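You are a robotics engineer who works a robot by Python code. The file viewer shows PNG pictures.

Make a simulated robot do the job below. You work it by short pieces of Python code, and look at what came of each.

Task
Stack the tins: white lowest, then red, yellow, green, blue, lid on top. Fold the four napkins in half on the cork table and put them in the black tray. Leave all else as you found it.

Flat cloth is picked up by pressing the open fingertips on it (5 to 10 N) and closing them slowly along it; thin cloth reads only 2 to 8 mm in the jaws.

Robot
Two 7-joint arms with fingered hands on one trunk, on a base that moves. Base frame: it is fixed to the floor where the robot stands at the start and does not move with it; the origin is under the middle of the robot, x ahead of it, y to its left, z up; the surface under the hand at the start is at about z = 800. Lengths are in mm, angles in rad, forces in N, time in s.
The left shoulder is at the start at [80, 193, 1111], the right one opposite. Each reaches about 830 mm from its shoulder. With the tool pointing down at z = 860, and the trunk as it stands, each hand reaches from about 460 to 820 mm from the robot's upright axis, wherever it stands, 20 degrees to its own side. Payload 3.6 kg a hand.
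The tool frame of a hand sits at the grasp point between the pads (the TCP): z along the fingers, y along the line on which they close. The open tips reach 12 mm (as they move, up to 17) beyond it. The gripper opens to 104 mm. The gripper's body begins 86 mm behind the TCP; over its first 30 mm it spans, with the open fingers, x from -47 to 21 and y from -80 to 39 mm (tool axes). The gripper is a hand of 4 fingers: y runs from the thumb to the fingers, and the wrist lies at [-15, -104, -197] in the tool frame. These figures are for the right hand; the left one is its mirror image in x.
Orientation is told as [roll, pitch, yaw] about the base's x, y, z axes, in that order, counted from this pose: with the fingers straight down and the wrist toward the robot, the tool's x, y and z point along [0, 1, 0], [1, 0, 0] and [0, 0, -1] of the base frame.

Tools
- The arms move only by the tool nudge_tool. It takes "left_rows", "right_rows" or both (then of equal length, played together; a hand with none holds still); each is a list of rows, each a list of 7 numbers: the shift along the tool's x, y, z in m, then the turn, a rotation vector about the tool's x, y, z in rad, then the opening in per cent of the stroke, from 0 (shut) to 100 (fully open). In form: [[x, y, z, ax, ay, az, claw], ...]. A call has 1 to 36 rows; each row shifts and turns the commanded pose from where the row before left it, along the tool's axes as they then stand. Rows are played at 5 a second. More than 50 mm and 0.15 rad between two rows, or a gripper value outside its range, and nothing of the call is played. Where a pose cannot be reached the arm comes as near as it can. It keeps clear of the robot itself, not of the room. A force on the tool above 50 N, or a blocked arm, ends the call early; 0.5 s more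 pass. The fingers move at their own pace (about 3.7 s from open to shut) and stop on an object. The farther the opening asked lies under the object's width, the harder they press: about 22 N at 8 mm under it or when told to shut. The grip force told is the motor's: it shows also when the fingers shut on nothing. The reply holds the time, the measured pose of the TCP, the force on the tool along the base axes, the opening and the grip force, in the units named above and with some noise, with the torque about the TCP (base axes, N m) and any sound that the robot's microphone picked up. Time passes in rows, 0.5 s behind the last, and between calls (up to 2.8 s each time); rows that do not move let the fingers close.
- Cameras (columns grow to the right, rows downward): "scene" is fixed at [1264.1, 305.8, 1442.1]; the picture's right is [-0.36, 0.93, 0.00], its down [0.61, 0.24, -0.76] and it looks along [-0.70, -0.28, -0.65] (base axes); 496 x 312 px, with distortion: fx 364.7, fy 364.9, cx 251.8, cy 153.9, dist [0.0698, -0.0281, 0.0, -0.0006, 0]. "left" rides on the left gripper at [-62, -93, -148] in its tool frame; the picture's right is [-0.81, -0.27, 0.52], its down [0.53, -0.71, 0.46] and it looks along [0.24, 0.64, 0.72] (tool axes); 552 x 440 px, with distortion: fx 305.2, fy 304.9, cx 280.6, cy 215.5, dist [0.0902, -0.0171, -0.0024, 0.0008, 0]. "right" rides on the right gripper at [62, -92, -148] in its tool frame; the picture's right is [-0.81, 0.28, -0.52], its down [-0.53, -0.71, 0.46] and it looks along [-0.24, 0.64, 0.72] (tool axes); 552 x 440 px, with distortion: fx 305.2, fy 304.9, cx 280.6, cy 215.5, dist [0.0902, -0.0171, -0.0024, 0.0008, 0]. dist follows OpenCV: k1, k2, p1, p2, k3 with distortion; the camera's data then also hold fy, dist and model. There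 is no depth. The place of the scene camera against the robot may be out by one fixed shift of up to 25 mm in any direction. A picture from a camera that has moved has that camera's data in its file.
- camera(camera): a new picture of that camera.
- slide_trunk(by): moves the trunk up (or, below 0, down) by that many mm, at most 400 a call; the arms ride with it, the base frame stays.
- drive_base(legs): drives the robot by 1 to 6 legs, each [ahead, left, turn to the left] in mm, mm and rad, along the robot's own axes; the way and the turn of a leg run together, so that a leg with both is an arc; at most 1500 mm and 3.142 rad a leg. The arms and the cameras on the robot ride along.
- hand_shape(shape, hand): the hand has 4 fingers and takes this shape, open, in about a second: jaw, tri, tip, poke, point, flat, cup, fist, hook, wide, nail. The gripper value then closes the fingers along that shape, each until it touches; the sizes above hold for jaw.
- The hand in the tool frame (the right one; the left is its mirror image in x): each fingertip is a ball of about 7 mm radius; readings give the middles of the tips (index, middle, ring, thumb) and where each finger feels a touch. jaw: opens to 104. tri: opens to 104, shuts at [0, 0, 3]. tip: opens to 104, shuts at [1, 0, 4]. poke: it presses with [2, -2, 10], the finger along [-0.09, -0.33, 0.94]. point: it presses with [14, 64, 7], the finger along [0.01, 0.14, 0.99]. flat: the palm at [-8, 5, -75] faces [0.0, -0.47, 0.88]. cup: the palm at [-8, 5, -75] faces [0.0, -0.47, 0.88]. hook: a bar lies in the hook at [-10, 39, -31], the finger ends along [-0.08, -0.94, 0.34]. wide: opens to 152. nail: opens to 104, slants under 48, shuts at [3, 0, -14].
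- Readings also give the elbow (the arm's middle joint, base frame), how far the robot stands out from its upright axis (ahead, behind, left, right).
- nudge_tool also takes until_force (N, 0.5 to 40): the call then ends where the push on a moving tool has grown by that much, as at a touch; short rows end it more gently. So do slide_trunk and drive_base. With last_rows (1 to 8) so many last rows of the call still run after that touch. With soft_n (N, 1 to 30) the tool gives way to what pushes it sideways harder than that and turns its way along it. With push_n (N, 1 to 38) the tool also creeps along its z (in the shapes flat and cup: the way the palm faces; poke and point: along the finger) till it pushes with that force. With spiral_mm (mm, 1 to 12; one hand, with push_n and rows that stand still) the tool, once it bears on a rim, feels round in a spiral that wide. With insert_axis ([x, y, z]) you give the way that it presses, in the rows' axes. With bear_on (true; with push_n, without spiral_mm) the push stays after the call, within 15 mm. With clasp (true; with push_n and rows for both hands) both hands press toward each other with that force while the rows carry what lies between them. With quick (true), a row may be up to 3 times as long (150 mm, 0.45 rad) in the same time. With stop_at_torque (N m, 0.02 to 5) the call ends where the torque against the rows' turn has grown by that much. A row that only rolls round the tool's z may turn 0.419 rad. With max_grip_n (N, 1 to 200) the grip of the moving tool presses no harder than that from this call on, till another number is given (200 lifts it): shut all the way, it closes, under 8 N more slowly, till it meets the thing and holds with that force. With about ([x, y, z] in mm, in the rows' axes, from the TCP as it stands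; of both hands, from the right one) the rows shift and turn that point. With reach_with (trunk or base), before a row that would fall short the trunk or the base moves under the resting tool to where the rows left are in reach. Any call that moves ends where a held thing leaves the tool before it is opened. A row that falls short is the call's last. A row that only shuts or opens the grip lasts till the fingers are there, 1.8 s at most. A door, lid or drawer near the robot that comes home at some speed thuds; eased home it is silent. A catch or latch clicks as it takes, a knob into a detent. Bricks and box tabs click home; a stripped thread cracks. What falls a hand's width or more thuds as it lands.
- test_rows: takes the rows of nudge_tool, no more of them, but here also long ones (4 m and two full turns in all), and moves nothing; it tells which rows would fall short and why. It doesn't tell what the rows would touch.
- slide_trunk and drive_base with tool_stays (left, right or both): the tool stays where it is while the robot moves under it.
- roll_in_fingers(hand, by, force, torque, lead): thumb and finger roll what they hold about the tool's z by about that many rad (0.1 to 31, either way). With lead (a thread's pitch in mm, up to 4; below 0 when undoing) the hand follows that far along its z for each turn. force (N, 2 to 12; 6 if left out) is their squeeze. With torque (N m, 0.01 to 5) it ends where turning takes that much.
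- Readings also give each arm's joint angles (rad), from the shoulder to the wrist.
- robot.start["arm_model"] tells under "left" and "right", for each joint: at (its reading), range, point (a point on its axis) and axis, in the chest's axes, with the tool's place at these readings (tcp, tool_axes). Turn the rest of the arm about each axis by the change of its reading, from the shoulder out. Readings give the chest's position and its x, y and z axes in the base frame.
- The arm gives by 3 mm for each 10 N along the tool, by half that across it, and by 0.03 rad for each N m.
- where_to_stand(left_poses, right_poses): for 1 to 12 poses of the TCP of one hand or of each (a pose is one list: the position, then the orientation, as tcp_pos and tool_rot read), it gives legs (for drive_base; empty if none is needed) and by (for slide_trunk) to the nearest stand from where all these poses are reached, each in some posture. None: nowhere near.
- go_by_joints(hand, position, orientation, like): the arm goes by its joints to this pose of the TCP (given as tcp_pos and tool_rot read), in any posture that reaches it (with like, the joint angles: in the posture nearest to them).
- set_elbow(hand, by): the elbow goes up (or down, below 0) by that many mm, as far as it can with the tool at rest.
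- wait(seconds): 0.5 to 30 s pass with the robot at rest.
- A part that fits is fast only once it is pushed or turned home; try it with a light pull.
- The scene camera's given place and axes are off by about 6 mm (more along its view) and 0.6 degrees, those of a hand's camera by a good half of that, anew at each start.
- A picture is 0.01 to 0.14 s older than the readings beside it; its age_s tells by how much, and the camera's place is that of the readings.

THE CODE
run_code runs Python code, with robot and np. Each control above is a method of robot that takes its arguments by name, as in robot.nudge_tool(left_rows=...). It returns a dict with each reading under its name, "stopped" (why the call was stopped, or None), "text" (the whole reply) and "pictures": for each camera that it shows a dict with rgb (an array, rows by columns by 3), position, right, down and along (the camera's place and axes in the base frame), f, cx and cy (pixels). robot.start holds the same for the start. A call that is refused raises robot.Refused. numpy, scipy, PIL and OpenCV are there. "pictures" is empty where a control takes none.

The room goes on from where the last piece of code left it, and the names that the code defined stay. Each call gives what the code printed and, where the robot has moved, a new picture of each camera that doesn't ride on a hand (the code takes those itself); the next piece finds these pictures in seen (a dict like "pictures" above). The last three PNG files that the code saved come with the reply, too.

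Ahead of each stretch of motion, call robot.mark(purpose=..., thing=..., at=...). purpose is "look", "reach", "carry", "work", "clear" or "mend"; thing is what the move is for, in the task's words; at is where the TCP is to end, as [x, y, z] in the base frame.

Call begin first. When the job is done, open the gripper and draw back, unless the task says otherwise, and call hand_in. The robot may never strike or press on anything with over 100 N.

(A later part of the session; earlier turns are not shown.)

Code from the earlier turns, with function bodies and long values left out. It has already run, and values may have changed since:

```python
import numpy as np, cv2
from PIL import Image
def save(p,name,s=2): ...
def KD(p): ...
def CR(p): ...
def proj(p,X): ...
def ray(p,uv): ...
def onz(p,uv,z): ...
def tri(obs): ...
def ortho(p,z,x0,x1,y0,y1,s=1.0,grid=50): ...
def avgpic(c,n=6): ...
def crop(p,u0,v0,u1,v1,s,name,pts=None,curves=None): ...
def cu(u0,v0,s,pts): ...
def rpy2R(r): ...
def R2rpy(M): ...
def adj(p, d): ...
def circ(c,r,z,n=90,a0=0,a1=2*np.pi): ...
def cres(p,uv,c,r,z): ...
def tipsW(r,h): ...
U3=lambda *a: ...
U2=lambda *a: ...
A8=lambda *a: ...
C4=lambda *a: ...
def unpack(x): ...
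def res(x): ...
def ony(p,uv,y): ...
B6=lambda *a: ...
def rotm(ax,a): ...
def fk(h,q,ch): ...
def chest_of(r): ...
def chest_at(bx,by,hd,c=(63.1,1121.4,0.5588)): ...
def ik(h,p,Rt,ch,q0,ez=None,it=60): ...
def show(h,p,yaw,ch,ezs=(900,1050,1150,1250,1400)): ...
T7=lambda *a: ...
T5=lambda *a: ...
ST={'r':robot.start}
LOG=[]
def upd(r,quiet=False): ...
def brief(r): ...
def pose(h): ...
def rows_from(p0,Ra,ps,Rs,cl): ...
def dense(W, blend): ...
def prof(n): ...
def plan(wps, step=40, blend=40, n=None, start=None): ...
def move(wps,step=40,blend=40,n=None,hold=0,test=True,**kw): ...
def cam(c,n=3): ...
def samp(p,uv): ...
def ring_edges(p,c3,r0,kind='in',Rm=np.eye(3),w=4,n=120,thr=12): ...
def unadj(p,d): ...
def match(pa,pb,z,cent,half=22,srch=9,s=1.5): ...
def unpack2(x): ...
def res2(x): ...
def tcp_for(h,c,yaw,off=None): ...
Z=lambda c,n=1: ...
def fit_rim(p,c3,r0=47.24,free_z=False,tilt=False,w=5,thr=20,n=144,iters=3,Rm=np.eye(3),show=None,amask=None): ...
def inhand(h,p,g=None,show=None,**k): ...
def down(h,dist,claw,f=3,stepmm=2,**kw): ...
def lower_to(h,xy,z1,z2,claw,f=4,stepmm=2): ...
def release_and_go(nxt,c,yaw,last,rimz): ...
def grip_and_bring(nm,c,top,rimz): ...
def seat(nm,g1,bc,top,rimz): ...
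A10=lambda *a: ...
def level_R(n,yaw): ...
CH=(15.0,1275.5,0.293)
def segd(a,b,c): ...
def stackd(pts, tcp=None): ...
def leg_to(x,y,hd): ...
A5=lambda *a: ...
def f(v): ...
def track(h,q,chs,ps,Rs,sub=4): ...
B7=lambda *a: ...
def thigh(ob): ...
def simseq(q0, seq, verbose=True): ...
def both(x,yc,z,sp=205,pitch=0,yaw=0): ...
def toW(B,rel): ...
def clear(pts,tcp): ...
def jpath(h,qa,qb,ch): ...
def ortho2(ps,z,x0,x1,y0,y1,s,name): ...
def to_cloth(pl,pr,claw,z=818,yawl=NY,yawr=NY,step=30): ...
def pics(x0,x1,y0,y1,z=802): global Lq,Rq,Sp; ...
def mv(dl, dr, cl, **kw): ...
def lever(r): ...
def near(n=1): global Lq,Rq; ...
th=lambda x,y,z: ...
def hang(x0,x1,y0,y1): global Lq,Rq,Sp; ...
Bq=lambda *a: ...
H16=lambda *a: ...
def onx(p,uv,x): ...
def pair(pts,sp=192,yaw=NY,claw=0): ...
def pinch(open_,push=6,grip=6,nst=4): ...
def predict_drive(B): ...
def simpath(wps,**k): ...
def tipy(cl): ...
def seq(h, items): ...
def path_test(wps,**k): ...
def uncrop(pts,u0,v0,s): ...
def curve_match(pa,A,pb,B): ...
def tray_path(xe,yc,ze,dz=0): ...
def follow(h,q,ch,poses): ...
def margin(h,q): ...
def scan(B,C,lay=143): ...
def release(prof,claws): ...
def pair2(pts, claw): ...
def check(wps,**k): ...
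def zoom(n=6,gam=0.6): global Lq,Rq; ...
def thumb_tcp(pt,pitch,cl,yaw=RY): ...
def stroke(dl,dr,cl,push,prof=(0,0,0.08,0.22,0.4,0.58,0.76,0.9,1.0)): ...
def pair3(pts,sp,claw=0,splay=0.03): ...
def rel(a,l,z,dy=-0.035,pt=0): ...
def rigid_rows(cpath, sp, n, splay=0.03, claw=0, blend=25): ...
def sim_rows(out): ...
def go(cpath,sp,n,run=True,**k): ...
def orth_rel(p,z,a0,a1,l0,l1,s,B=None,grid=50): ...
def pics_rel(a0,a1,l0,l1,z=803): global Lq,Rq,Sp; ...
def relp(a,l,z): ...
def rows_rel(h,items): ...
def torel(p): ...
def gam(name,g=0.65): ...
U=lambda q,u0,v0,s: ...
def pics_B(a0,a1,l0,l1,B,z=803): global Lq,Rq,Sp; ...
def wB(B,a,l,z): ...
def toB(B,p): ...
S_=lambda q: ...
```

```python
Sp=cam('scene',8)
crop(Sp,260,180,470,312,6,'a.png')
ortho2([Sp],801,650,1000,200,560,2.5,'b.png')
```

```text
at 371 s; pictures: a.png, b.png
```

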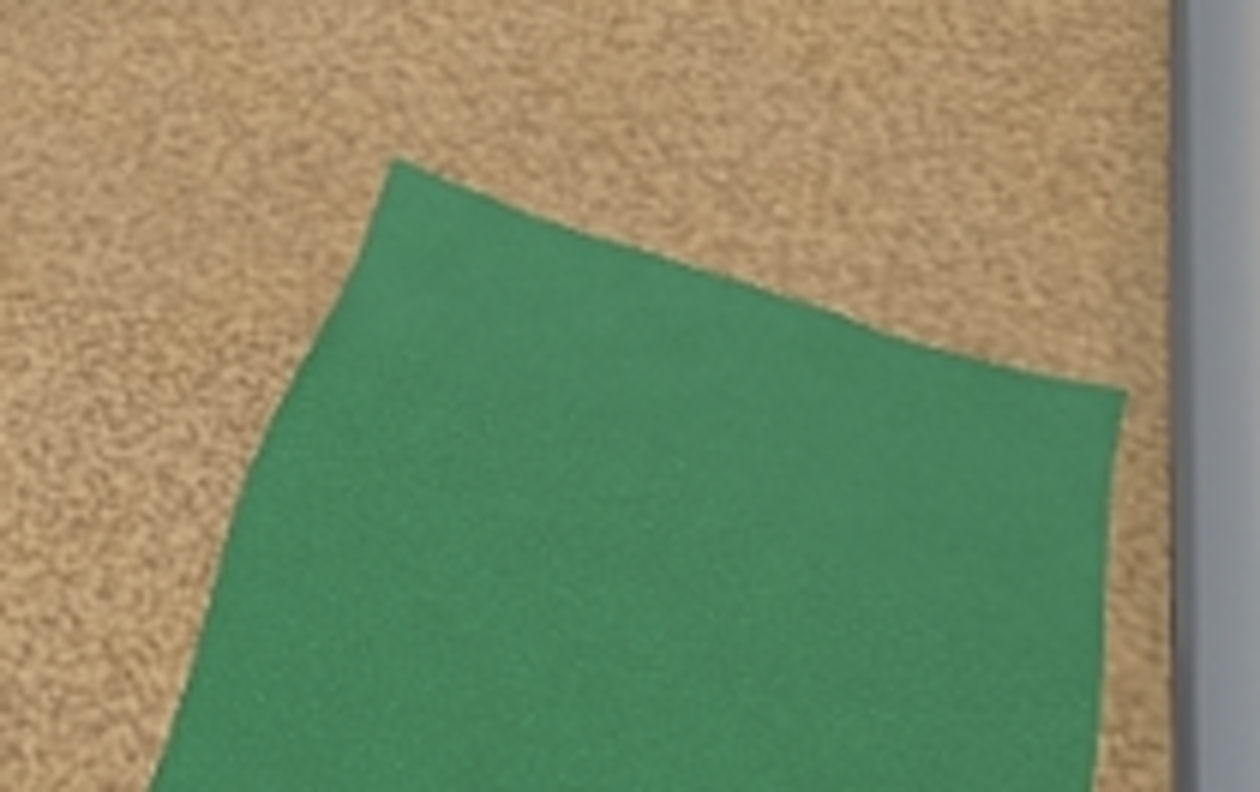

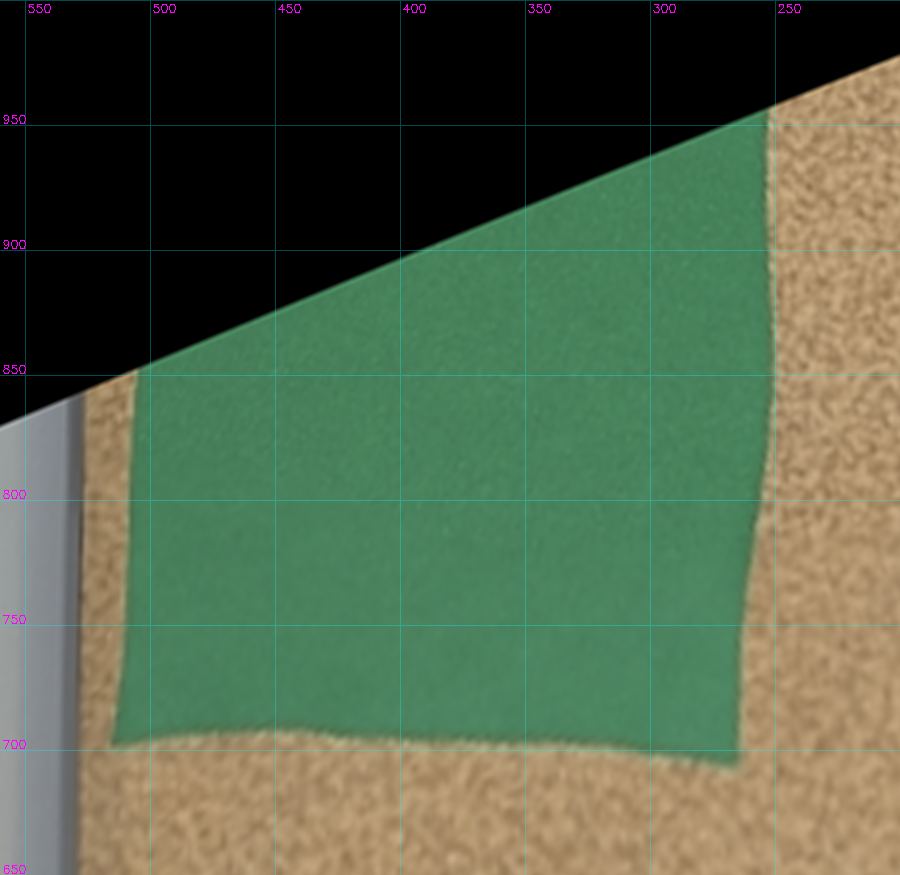

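```python
r=ST['r']; qL=np.array(r['left_joint angles']); qR=np.array(r['right_joint angles'])
print(CH,qL,qR)
CG=np.array([835,376.]); GY=-0.045
def scan2(B,LAYC=(560,-130)):
    ch=chest_at(*B,CH); B0=r['robot x, y, heading']; print('base',B,'pinch centre rel',toB(B,[CG[0],CG[1],0]).round())
    for h,q0,s in (('left',qL,1),('right',qR,-1)):
        v=np.array([-np.sin(GY),np.cos(GY),0])*91*s
        P=np.r_[CG,813.]+v; rp=[0,0,GY]
        o=follow(h,q0,ch,[(P+[0,0,90],rp),(P,rp)]); q=o[-1][0]; E0=np.array([a[2][3] for a in o])
        o2=follow(h,q,ch,[(P+[0,0,150],rp)]); E=np.array([a[2][3] for a in o2])
        L1=wB(B,LAYC[0],LAYC[1]+91*s,960); L2=wB(B,LAYC[0]-140,LAYC[1]+91*s,817)
        o3=follow(h,o2[-1][0],ch,[(L1,[0,0,B[2]]),(L2,[0,0,B[2]])]); E3=np.array([a[2][3] for a in o3])
        print('  ',h,'approach ymax %.0f'%E0[:,1].max(),'pinch elbow',o[-1][2][3].round(),'wrist',o[-1][2][5].round(),'e%.0f'%o[-1][1],margin(h,q),'| lift ymax %.0f'%E[:,1].max(),'e%.0f'%max(a[1] for a in o2),'| lay ymax %.0f'%E3[:,1].max(),'end',E3[-1].round(),'e%.0f'%max(a[1] for a in o3),min(margin(h,a[0]) for a in o3),'clr %.0f'%min(clear(a[2],a[2][6]) for a in o+o2+o3))
for B in [(290,110,0.3),(295,90,0.3),(300,90,0.35),(295,70,0.3),(300,70,0.35),(300,60,0.4),(300,100,0.25)]: scan2(B)
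```

```text
(15.0, 1275.5, 0.293) [ 1.155  0.042 -0.955  1.175  0.23  -1.257  0.836] [ 1.382  0.785 -1.4    1.478  0.728 -0.93   0.941]
base (290, 110, 0.3) pinch centre rel [599.  93.   0.]
   left approach ymax 498 pinch elbow [ 455.  466. 1080.] wrist [ 735.  487. 1010.] e0 (0.79, 1) | lift ymax 511 e0 | lay ymax 507 end [ 408.  398. 1007.] e0 (0.49, 5) clr 519
   right approach ymax 17 pinch elbow [ 629.   17. 1098.] wrist [ 726.  275. 1010.] e0 (0.48, 1) | lift ymax 11 e0 | lay ymax -25 end [ 572. -270. 1134.] e0 (0.45, 5) clr 102
base (295, 90, 0.3) pinch centre rel [600. 114.   0.]
   left approach ymax 485 pinch elbow [ 457.  453. 1083.] wrist [ 735.  487. 1010.] e0 (0.81, 1) | lift ymax 498 e0 | lay ymax 494 end [ 414.  379. 1007.] e0 (0.49, 5) clr 501
   right approach ymax 18 pinch elbow [ 627.   18. 1100.] wrist [ 726.  275. 1010.] e0 (0.41, 1) | lift ymax 12 e0 | lay ymax -26 end [ 577. -290. 1133.] e0 (0.45, 5) clr 93
base (300, 90, 0.35) pinch centre rel [601.  85.   0.]
   left approach ymax 479 pinch elbow [ 459.  446. 1084.] wrist [ 735.  487. 1010.] e0 (0.75, 1) | lift ymax 493 e0 | lay ymax 489 end [ 404.  384. 1007.] e0 (0.49, 5) clr 516
   right approach ymax 11 pinch elbow [ 643.   11. 1097.] wrist [ 726.  275. 1010.] e0 (0.49, 1) | lift ymax 6 e0 | lay ymax -29 end [ 600. -276. 1133.] e0 (0.42, 5) clr 115
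base (295, 70, 0.3) pinch centre rel [606. 133.   0.]
   left approach ymax 468 pinch elbow [ 462.  433. 1088.] wrist [ 735.  487. 1010.] e0 (0.75, 3) | lift ymax 481 e0 | lay ymax 479 end [ 414.  359. 1008.] e0 (0.49, 5) clr 482
   right approach ymax 23 pinch elbow [ 618.   23. 1104.] wrist [ 726.  275. 1010.] e0 (0.33, 1) | lift ymax 16 e0 | lay ymax -25 end [ 577. -310. 1133.] e0 (0.46, 5) clr 82
base (300, 70, 0.35) pinch centre rel [607. 104.   0.]
   left approach ymax 462 pinch elbow [ 464.  427. 1091.] wrist [ 735.  487. 1010.] e0 (0.7, 3) | lift ymax 476 e0 | lay ymax 474 end [ 405.  365. 1008.] e0 (0.49, 5) clr 497
   right approach ymax 15 pinch elbow [ 636.   15. 1100.] wrist [ 726.  275. 1010.] e0 (0.41, 1) | lift ymax 9 e0 | lay ymax -27 end [ 600. -296. 1133.] e0 (0.43, 5) clr 104
base (300, 60, 0.4) pinch centre rel [616.  83.   0.]
   left approach ymax 443 pinch elbow [ 475.  402. 1104.] wrist [ 735.  487. 1010.] e0 (0.51, 3) | lift ymax 459 e0 | lay ymax 457 end [ 390.  360. 1009.] e0 (0.49, 5) clr 501
   right approach ymax 13 pinch elbow [ 643.   13. 1100.] wrist [ 726.  275. 1010.] e0 (0.45, 1) | lift ymax 7 e0 | lay ymax -30 end [ 618. -290. 1133.] e0 (0.42, 5) clr 119
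base (300, 100, 0.25) pinch centre rel [587. 135.   0.]
   left approach ymax 504 pinch elbow [ 454.  475. 1076.] wrist [ 735.  487. 1010.] e0 (0.91, 1) | lift ymax 517 e0 | lay ymax 512 end [ 433.  382. 1007.] e0 (0.49, 5) clr 498
   right approach ymax 18 pinch elbow [ 625.   18. 1098.] wrist [ 726.  275. 1010.] e0 (0.39, 1) | lift ymax 13 e0 | lay ymax -25 end [ 562. -294. 1133.] e0 (0.45, 5) clr 83
at 371 s; pictures: none, as the robot has not moved
```

```python
seenB=[]
for l in LOG:
    b=l.get('robot x, y, heading')
    if b and (not seenB or np.abs(np.array(b)-seenB[-1][1]).max()>3 or abs(b[2]-seenB[-1][1][2])>0.01): seenB.append((l.get('time_s'),np.array(b),l.get('chest position'),l.get('stopped')))
for s in seenB: print(s)
crop(Sp,180,0,340,130,8,'a.png')
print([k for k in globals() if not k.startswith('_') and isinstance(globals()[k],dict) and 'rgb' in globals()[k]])
```

```text
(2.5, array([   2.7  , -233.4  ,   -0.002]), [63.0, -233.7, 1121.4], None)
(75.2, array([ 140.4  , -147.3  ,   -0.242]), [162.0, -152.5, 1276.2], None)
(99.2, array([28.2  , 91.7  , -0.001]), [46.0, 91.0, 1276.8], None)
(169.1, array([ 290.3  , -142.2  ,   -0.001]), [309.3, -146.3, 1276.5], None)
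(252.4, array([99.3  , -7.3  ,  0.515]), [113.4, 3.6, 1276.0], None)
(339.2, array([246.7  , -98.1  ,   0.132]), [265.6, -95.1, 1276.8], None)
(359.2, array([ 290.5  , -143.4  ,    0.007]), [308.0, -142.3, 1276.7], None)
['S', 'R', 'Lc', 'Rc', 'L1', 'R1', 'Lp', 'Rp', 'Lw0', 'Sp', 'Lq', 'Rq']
at 371 s; pictures: a.png
```

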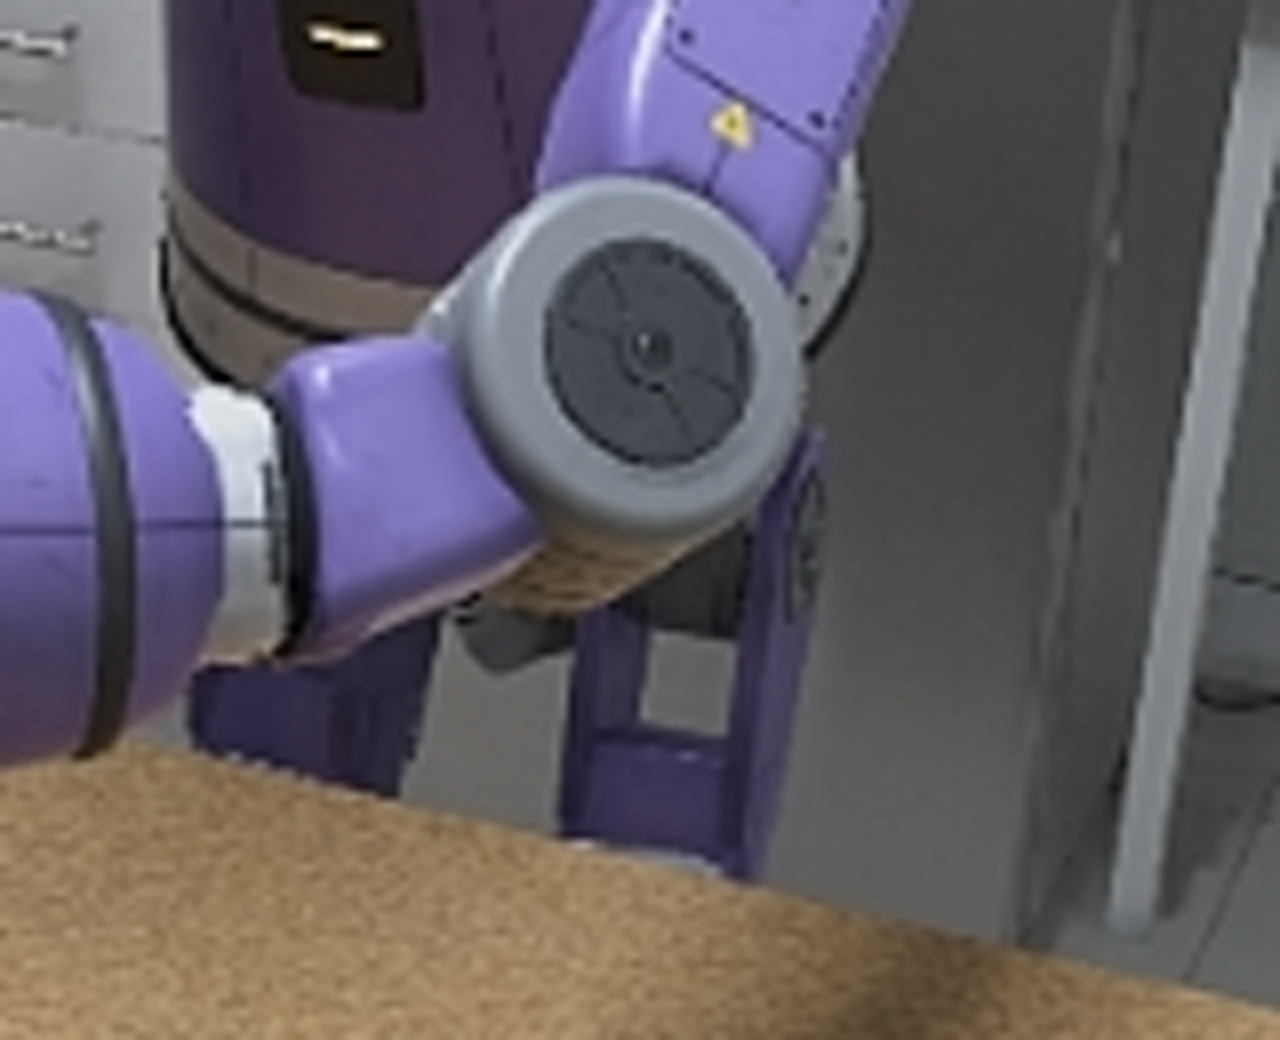

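```python
def ray(p,u,v):
    a=onz(p,(u,v),0) if False else None
    K=np.array([[p['f'],0,p['cx']],[0,p.get('fy',p['f']),p['cy']],[0,0,1]]); n=cv2.undistortPoints(np.array([[[u,v]]],float),K,np.array(p['dist'],float))[0,0]
    return np.array(p['position'],float),np.array(p['along'])+n[0]*np.array(p['right'])+n[1]*np.array(p['down'])
def ony(p,u,v,y):
    o,d=ray(p,u,v); return (o+d*(y-o[1])/d[1]).round()
c=lambda a,b:(180+a/8-.5,b/8-.5)
for nm,pt,ys in [('front panel bottom centre',(360,100),[-143]),('band top centre',(370,278),[-143]),('band bottom centre',(370,345),[-143]),('leg hub',(808,545),[-143+90,-143+110]),('left leg front edge top',(765,520),[-53,-33]),('left leg front edge low',(740,870),[-53,-33]),('hip disc',(835,250),[-53,-33])]:
    print(nm,[ony(Sp,*c(*pt),y) for y in ys])
for pt in [(130,742),(600,845),(1020,945),(1270,1010)]:
    o,d=ray(Sp,*c(*pt)); print('table edge',(o+d*(800-o[2])/d[2]).round())
Image.fromarray(cv2.resize(robot.start['pictures']['scene']['rgb'],None,fx=3,fy=3,interpolation=cv2.INTER_CUBIC)).save('a.png')
```

```text
front panel bottom centre [array([ 324., -143., 1051.])]
band top centre [array([ 323., -143.,  987.])]
band bottom centre [array([ 326., -143.,  963.])]
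leg hub [array([ 48., -53., 762.]), array([115., -33., 799.])]
left leg front edge top [array([117., -53., 808.]), array([180., -33., 843.])]
left leg front edge low [array([130., -53., 629.]), array([192., -33., 673.])]
hip disc [array([ 34., -53., 899.]), array([101., -33., 928.])]
table edge [ 375. -236.  800.]
table edge [373. -32. 800.]
table edge [377. 137. 800.]
table edge [383. 231. 800.]
at 371 s; pictures: a.png
```

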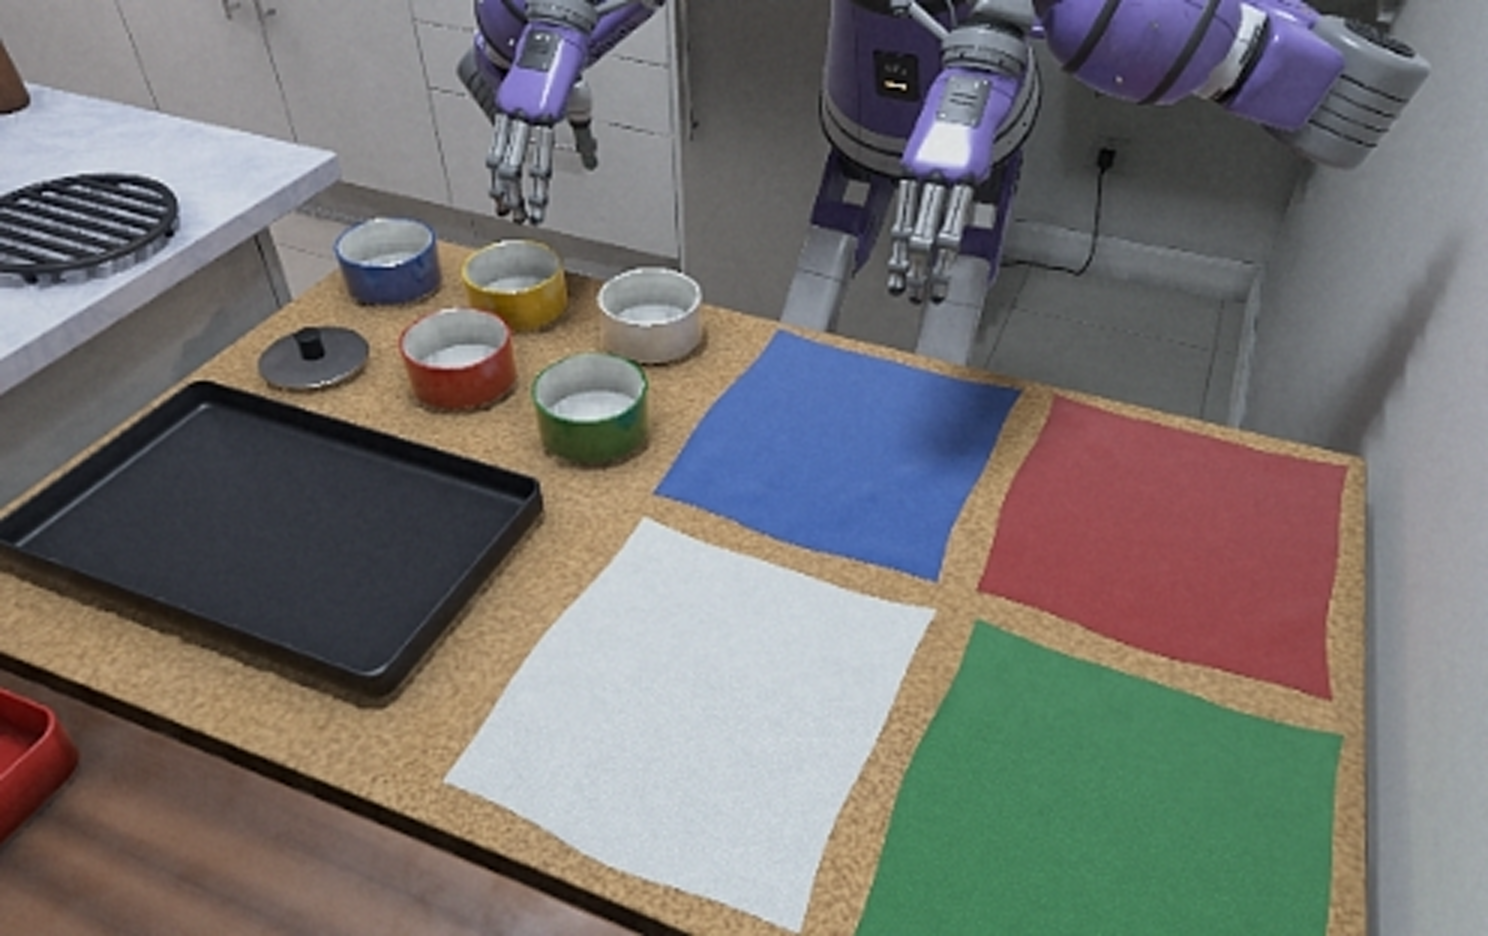

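```python
BG=(300,55,0.4); B0=ST['r']['robot x, y, heading']
v=np.array([-np.sin(GY),np.cos(GY),0])*91
wp={}
for h,s in (('left',1),('right',-1)):
    P=np.r_[CG-[25,4],905.]+s*v; pr=toB(BG,P); Pw=wB(B0,*pr); wp[h]=[(Pw,[0,0,GY-BG[2]+B0[2]],53)]
    print(h,pr.round(),Pw.round())
check(wp,step=30)
rows,tr=plan(wp,step=30)
ch=chest_of(ST['r'])
for h in tr:
    q=np.array(ST['r'][h+'_joint angles'])
    for X in tr[h]: q,e,pts=ik(h,X[:3],rpy2R(X[3:6]),ch,q,it=25)
    cm=1e9;ym=-1e9
    for t in np.linspace(0,1,11):
        Bt=np.array(B0)+(np.array(BG)-B0)*t; tc,Rm,pts,axs=fk(h,q,chest_at(*Bt,CH)); cm=min(cm,clear(pts,tc)); ym=max(ym,pts[3][1])
    print(h,tc.round(),pts[3].round(),'clr',round(cm),'ymax',round(ym),margin(h,q))
```

```text
left [632. 176. 905.] [922.  36. 905.]
right [554.  11. 905.] [ 845. -128.  905.]
10 rows; spacing 179..182 every row is in reach
left end elbow [ 558.  183. 1108.] stack clearance 334 elbow ymax 183 err 0.0
right end elbow [ 605. -351. 1128.] stack clearance 65 elbow ymax -351 err 0.0
left [809. 461. 898.] [ 419.  456. 1104.] clr 442 ymax 456 (0.9, 1)
right [802. 279. 899.] [ 668.  -18. 1124.] clr 76 ymax -18 (0.45, 5)
at 371 s; pictures: scene
```

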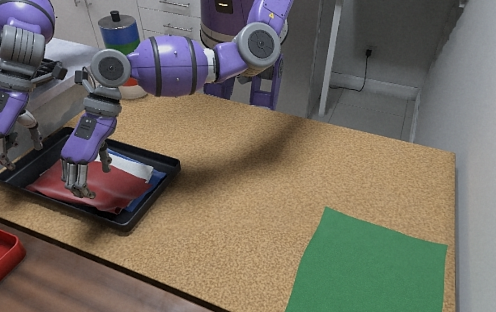

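```python
wp={}
for h,s in (('left',1),('right',-1)):
    P=np.r_[CG-[4,2],908.]+s*v; pr=toB(BG,P); Pw=wB(B0,*pr); wp[h]=[(Pw,[0,0,GY-BG[2]+B0[2]],53)]
robot.mark(purpose="reach",thing="green napkin",at=[831,374,905])
upd(robot.hand_shape(shape='jaw',hand='right'))
r=move(wp,step=34)
predict_drive(BG)
pics(680,950,-480,-80,820)
```

```text
t 371.9 stopped: None | base [290.6, -143.5, 0.007] chest [307.4, -141.7, 1277.1] out [670.0, 260.0, 260.0, 460.0]
  l [888.4, -178.9, 904.4] [0.002, -0.005, -0.042] F [0.1, 0.3, -0.1] w 53.5 g 0.0 elb [576.0, 41.0, 1083.0]
  r [882.9, -361.2, 903.5] [-0.005, -0.002, -0.019] F [0.1, -0.2, 0.0] w 102.9 g 0.1 elb [545.0, -533.0, 1166.0]
t 374.2 stopped: None | base [290.6, -143.5, 0.007] chest [307.6, -141.8, 1276.7] out [720.0, 260.0, 380.0, 280.0]
  l [941.1, 30.6, 907.8] [0.0, 0.0, -0.431] F [-0.2, 0.1, -0.3] w 53.5 g 0.0 elb [573.0, 163.0, 1115.0]
  r [865.0, -134.2, 908.7] [0.0, 0.0, -0.44] F [0.1, 0.0, 0.3] w 54.9 g 0.0 elb [611.0, -347.0, 1138.0]
   + left joints allow a turn about the tool's z of : [0.524, -0.873]
   + right joints allow a turn about the tool's z of : [0.873, -2.094]
left end [829. 463. 902.] elbow [ 440.  444. 1112.] stack clearance 440 ymax 482
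right end [823. 281. 903.] elbow [ 672.  -12. 1134.] stack clearance 87 ymax 271
at 374 s; pictures: scene, a.png, b.png, c.png
```

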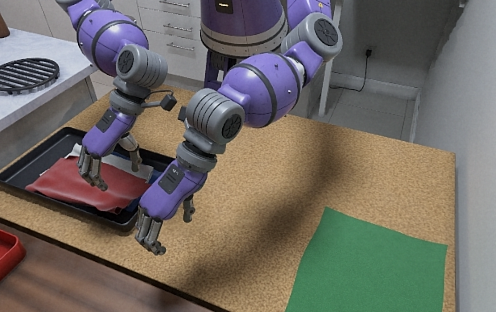

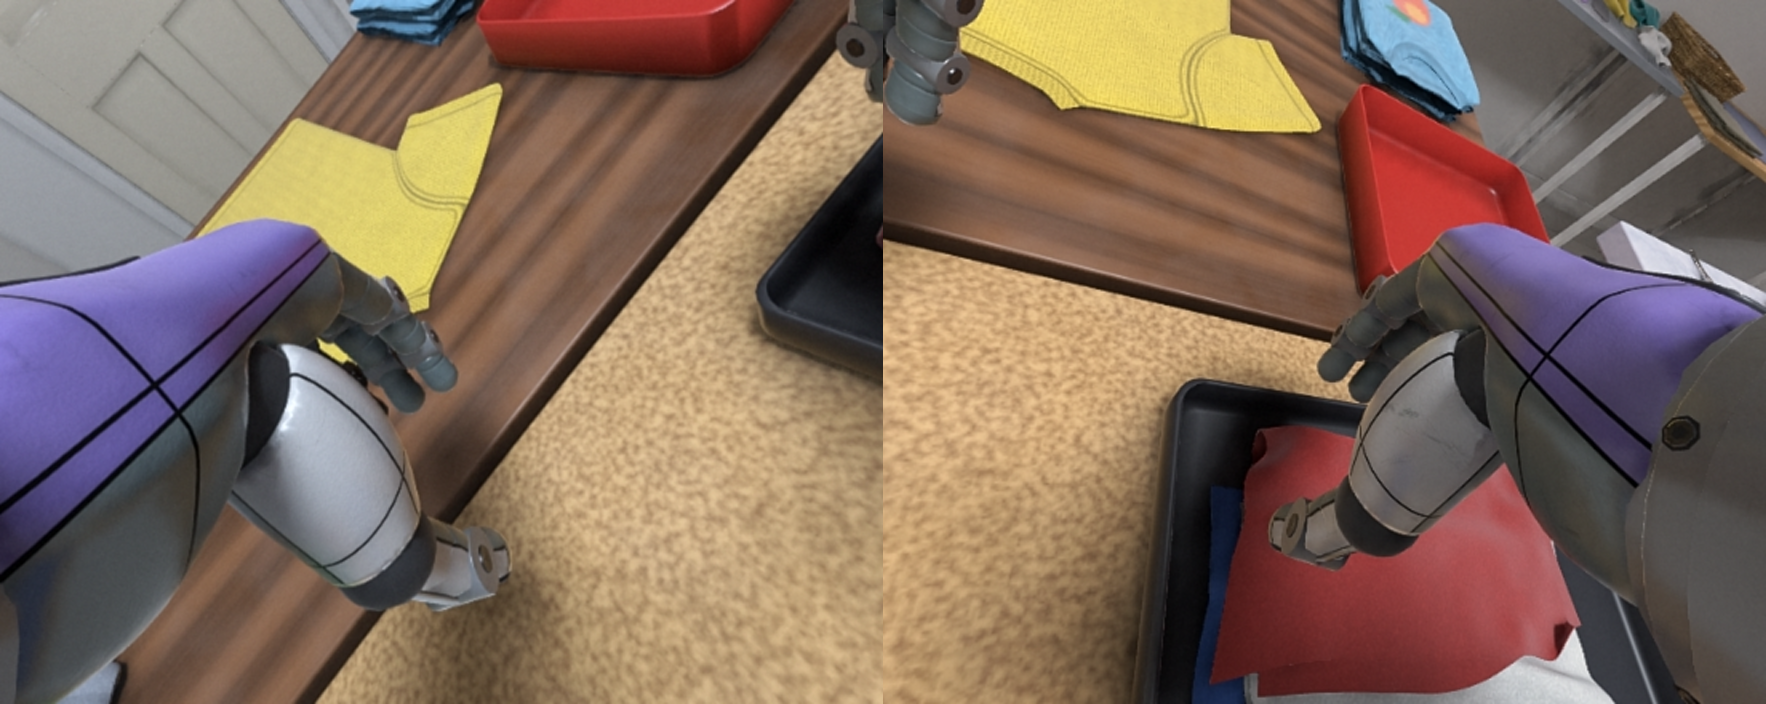

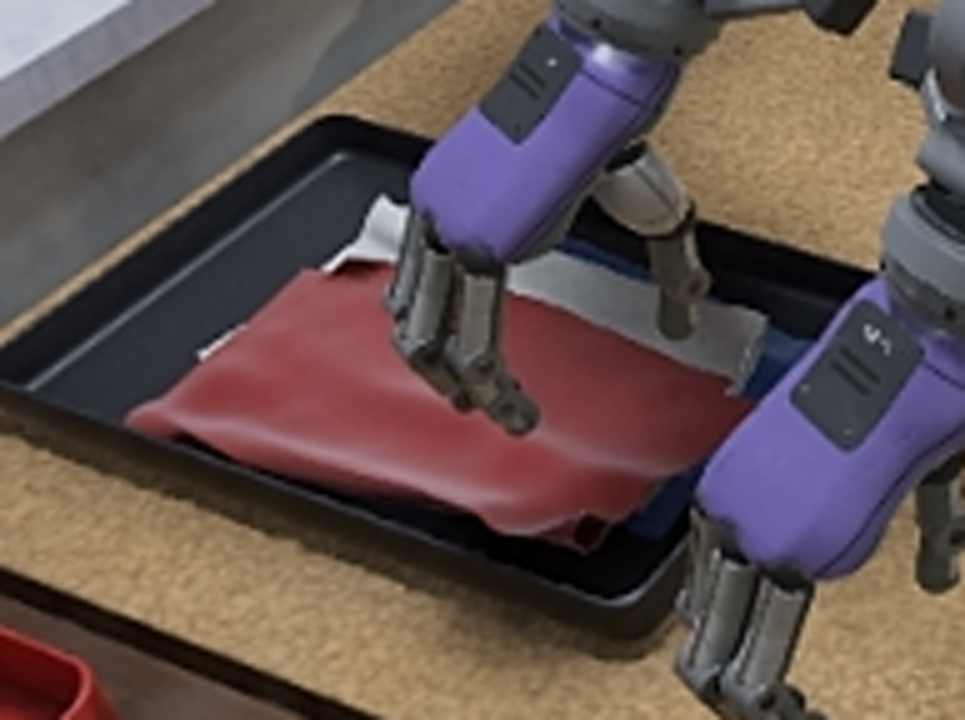

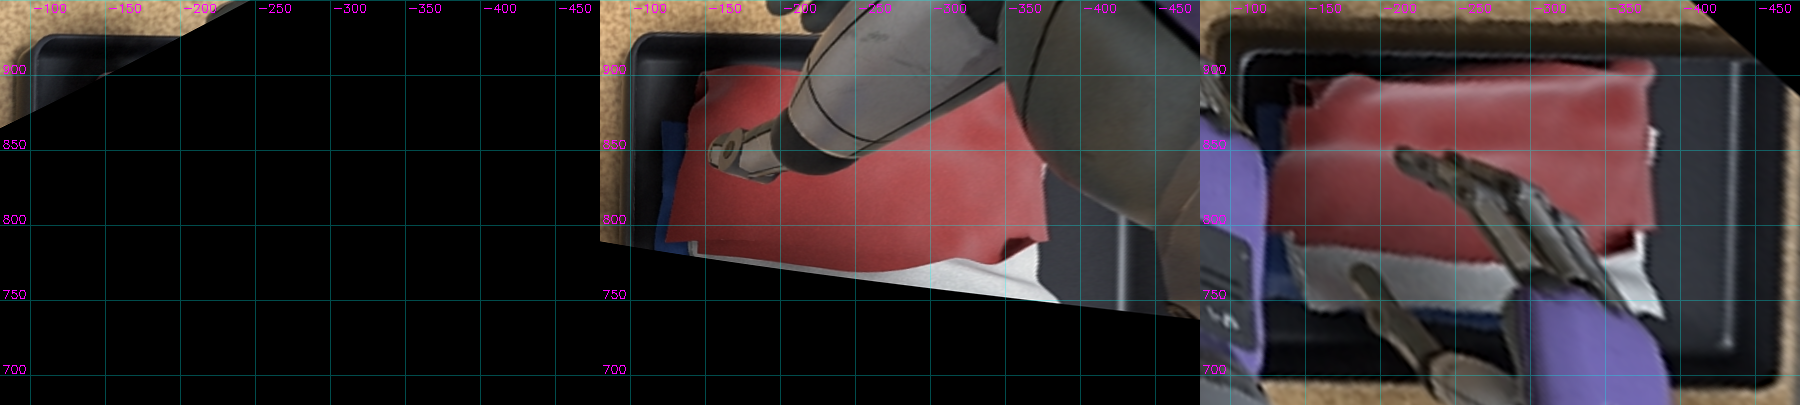

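```python
Rq=cam('right',10)
def gcrop(p,u0,v0,u1,v1,s,name,g=0.7):
    a=cv2.resize(p['rgb'][v0:v1,u0:u1],None,fx=s,fy=s,interpolation=cv2.INTER_CUBIC).astype(float)/255
    Image.fromarray((255*np.clip(a**g*1.1-0.04,0,1)).astype(np.uint8)).save(name)
gcrop(Rq,360,340,470,440,10,'a.png'); gcrop(Rq,180,340,320,440,9,'b.png')
Sp=cam('scene',10); gcrop(Sp,10,135,110,215,12,'c.png')
Rred=Rq
```

```text
at 374 s; pictures: a.png, b.png, c.png
```

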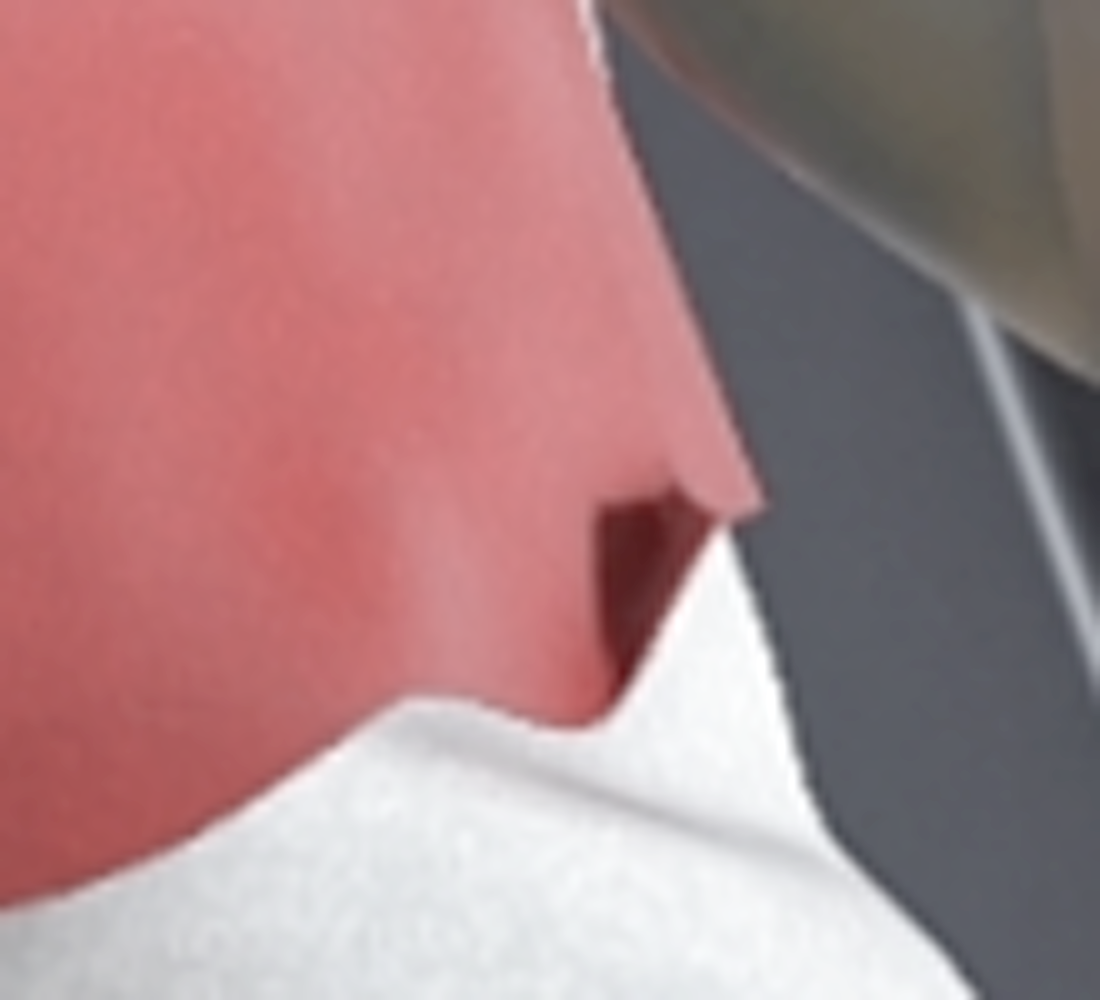

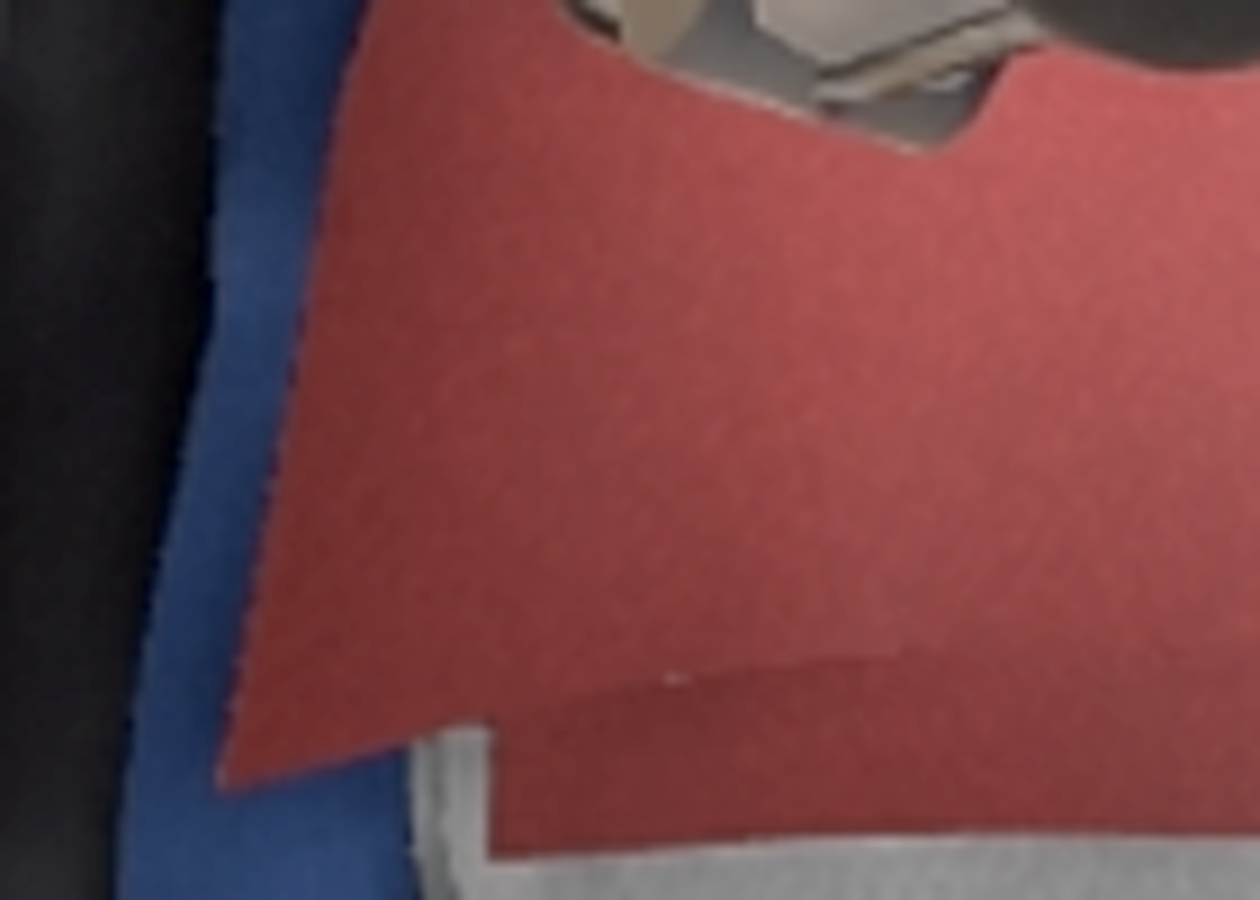

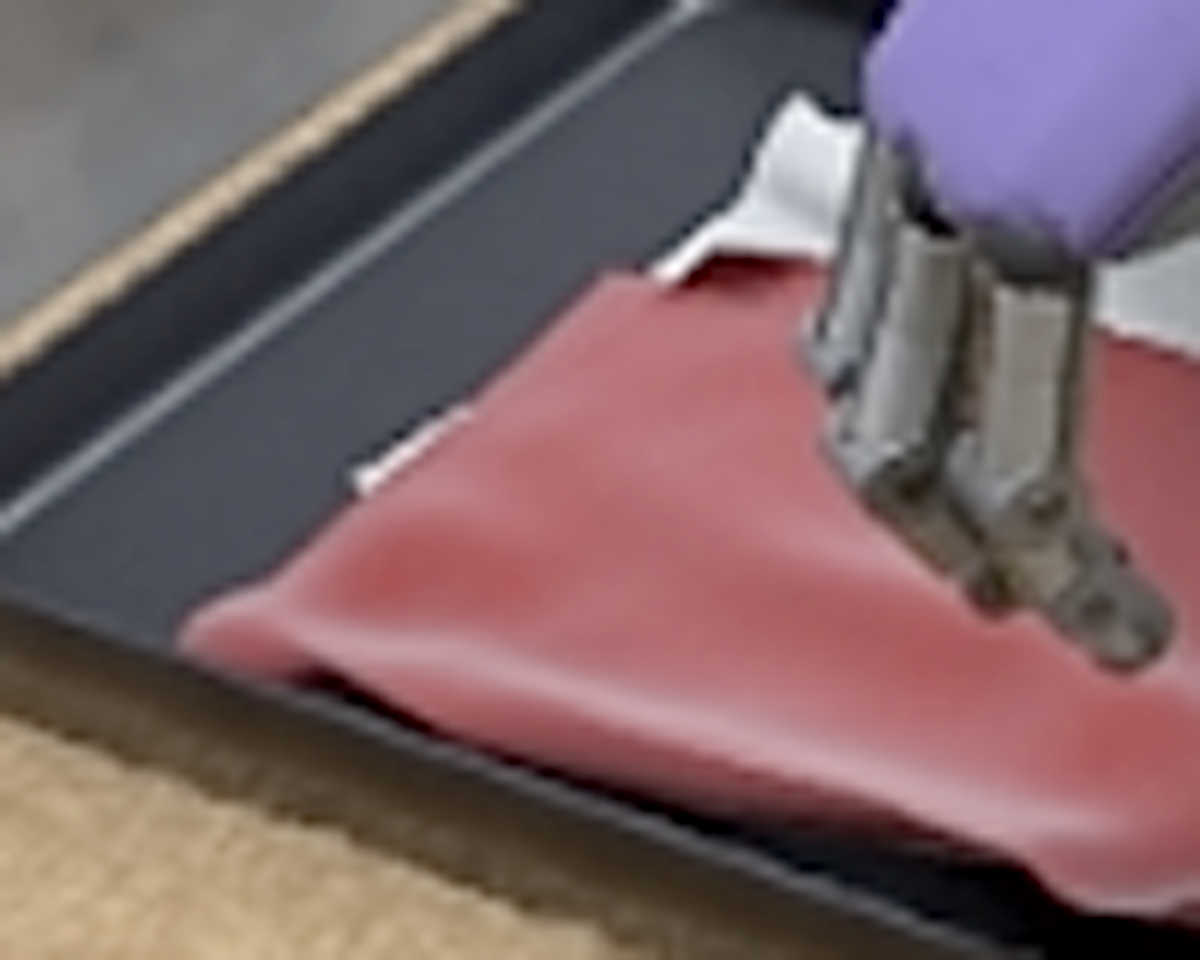

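```python
robot.mark(purpose="reach",thing="green napkin",at=[831,374,905])
r=upd(robot.drive_base(legs=[leg_to(*BG)]))
pics(660,1010,210,560,801)
```

```text
t 376.9 stopped: None | base [303.2, 53.5, 0.371] chest [318.6, 61.7, 1276.7] out [720.0, 260.0, 380.0, 280.0]
  l [848.9, 449.1, 907.6] [0.002, 0.0, -0.065] F [-0.3, -0.2, -0.1] w 53.5 g 0.1 elb [458.0, 441.0, 1115.0]
  r [836.3, 268.1, 908.2] [0.0, 0.0, -0.072] F [0.5, 0.0, 0.4] w 54.9 g 0.1 elb [675.0, -22.0, 1138.0]
at 377 s; pictures: scene, a.png, b.png, c.png
```

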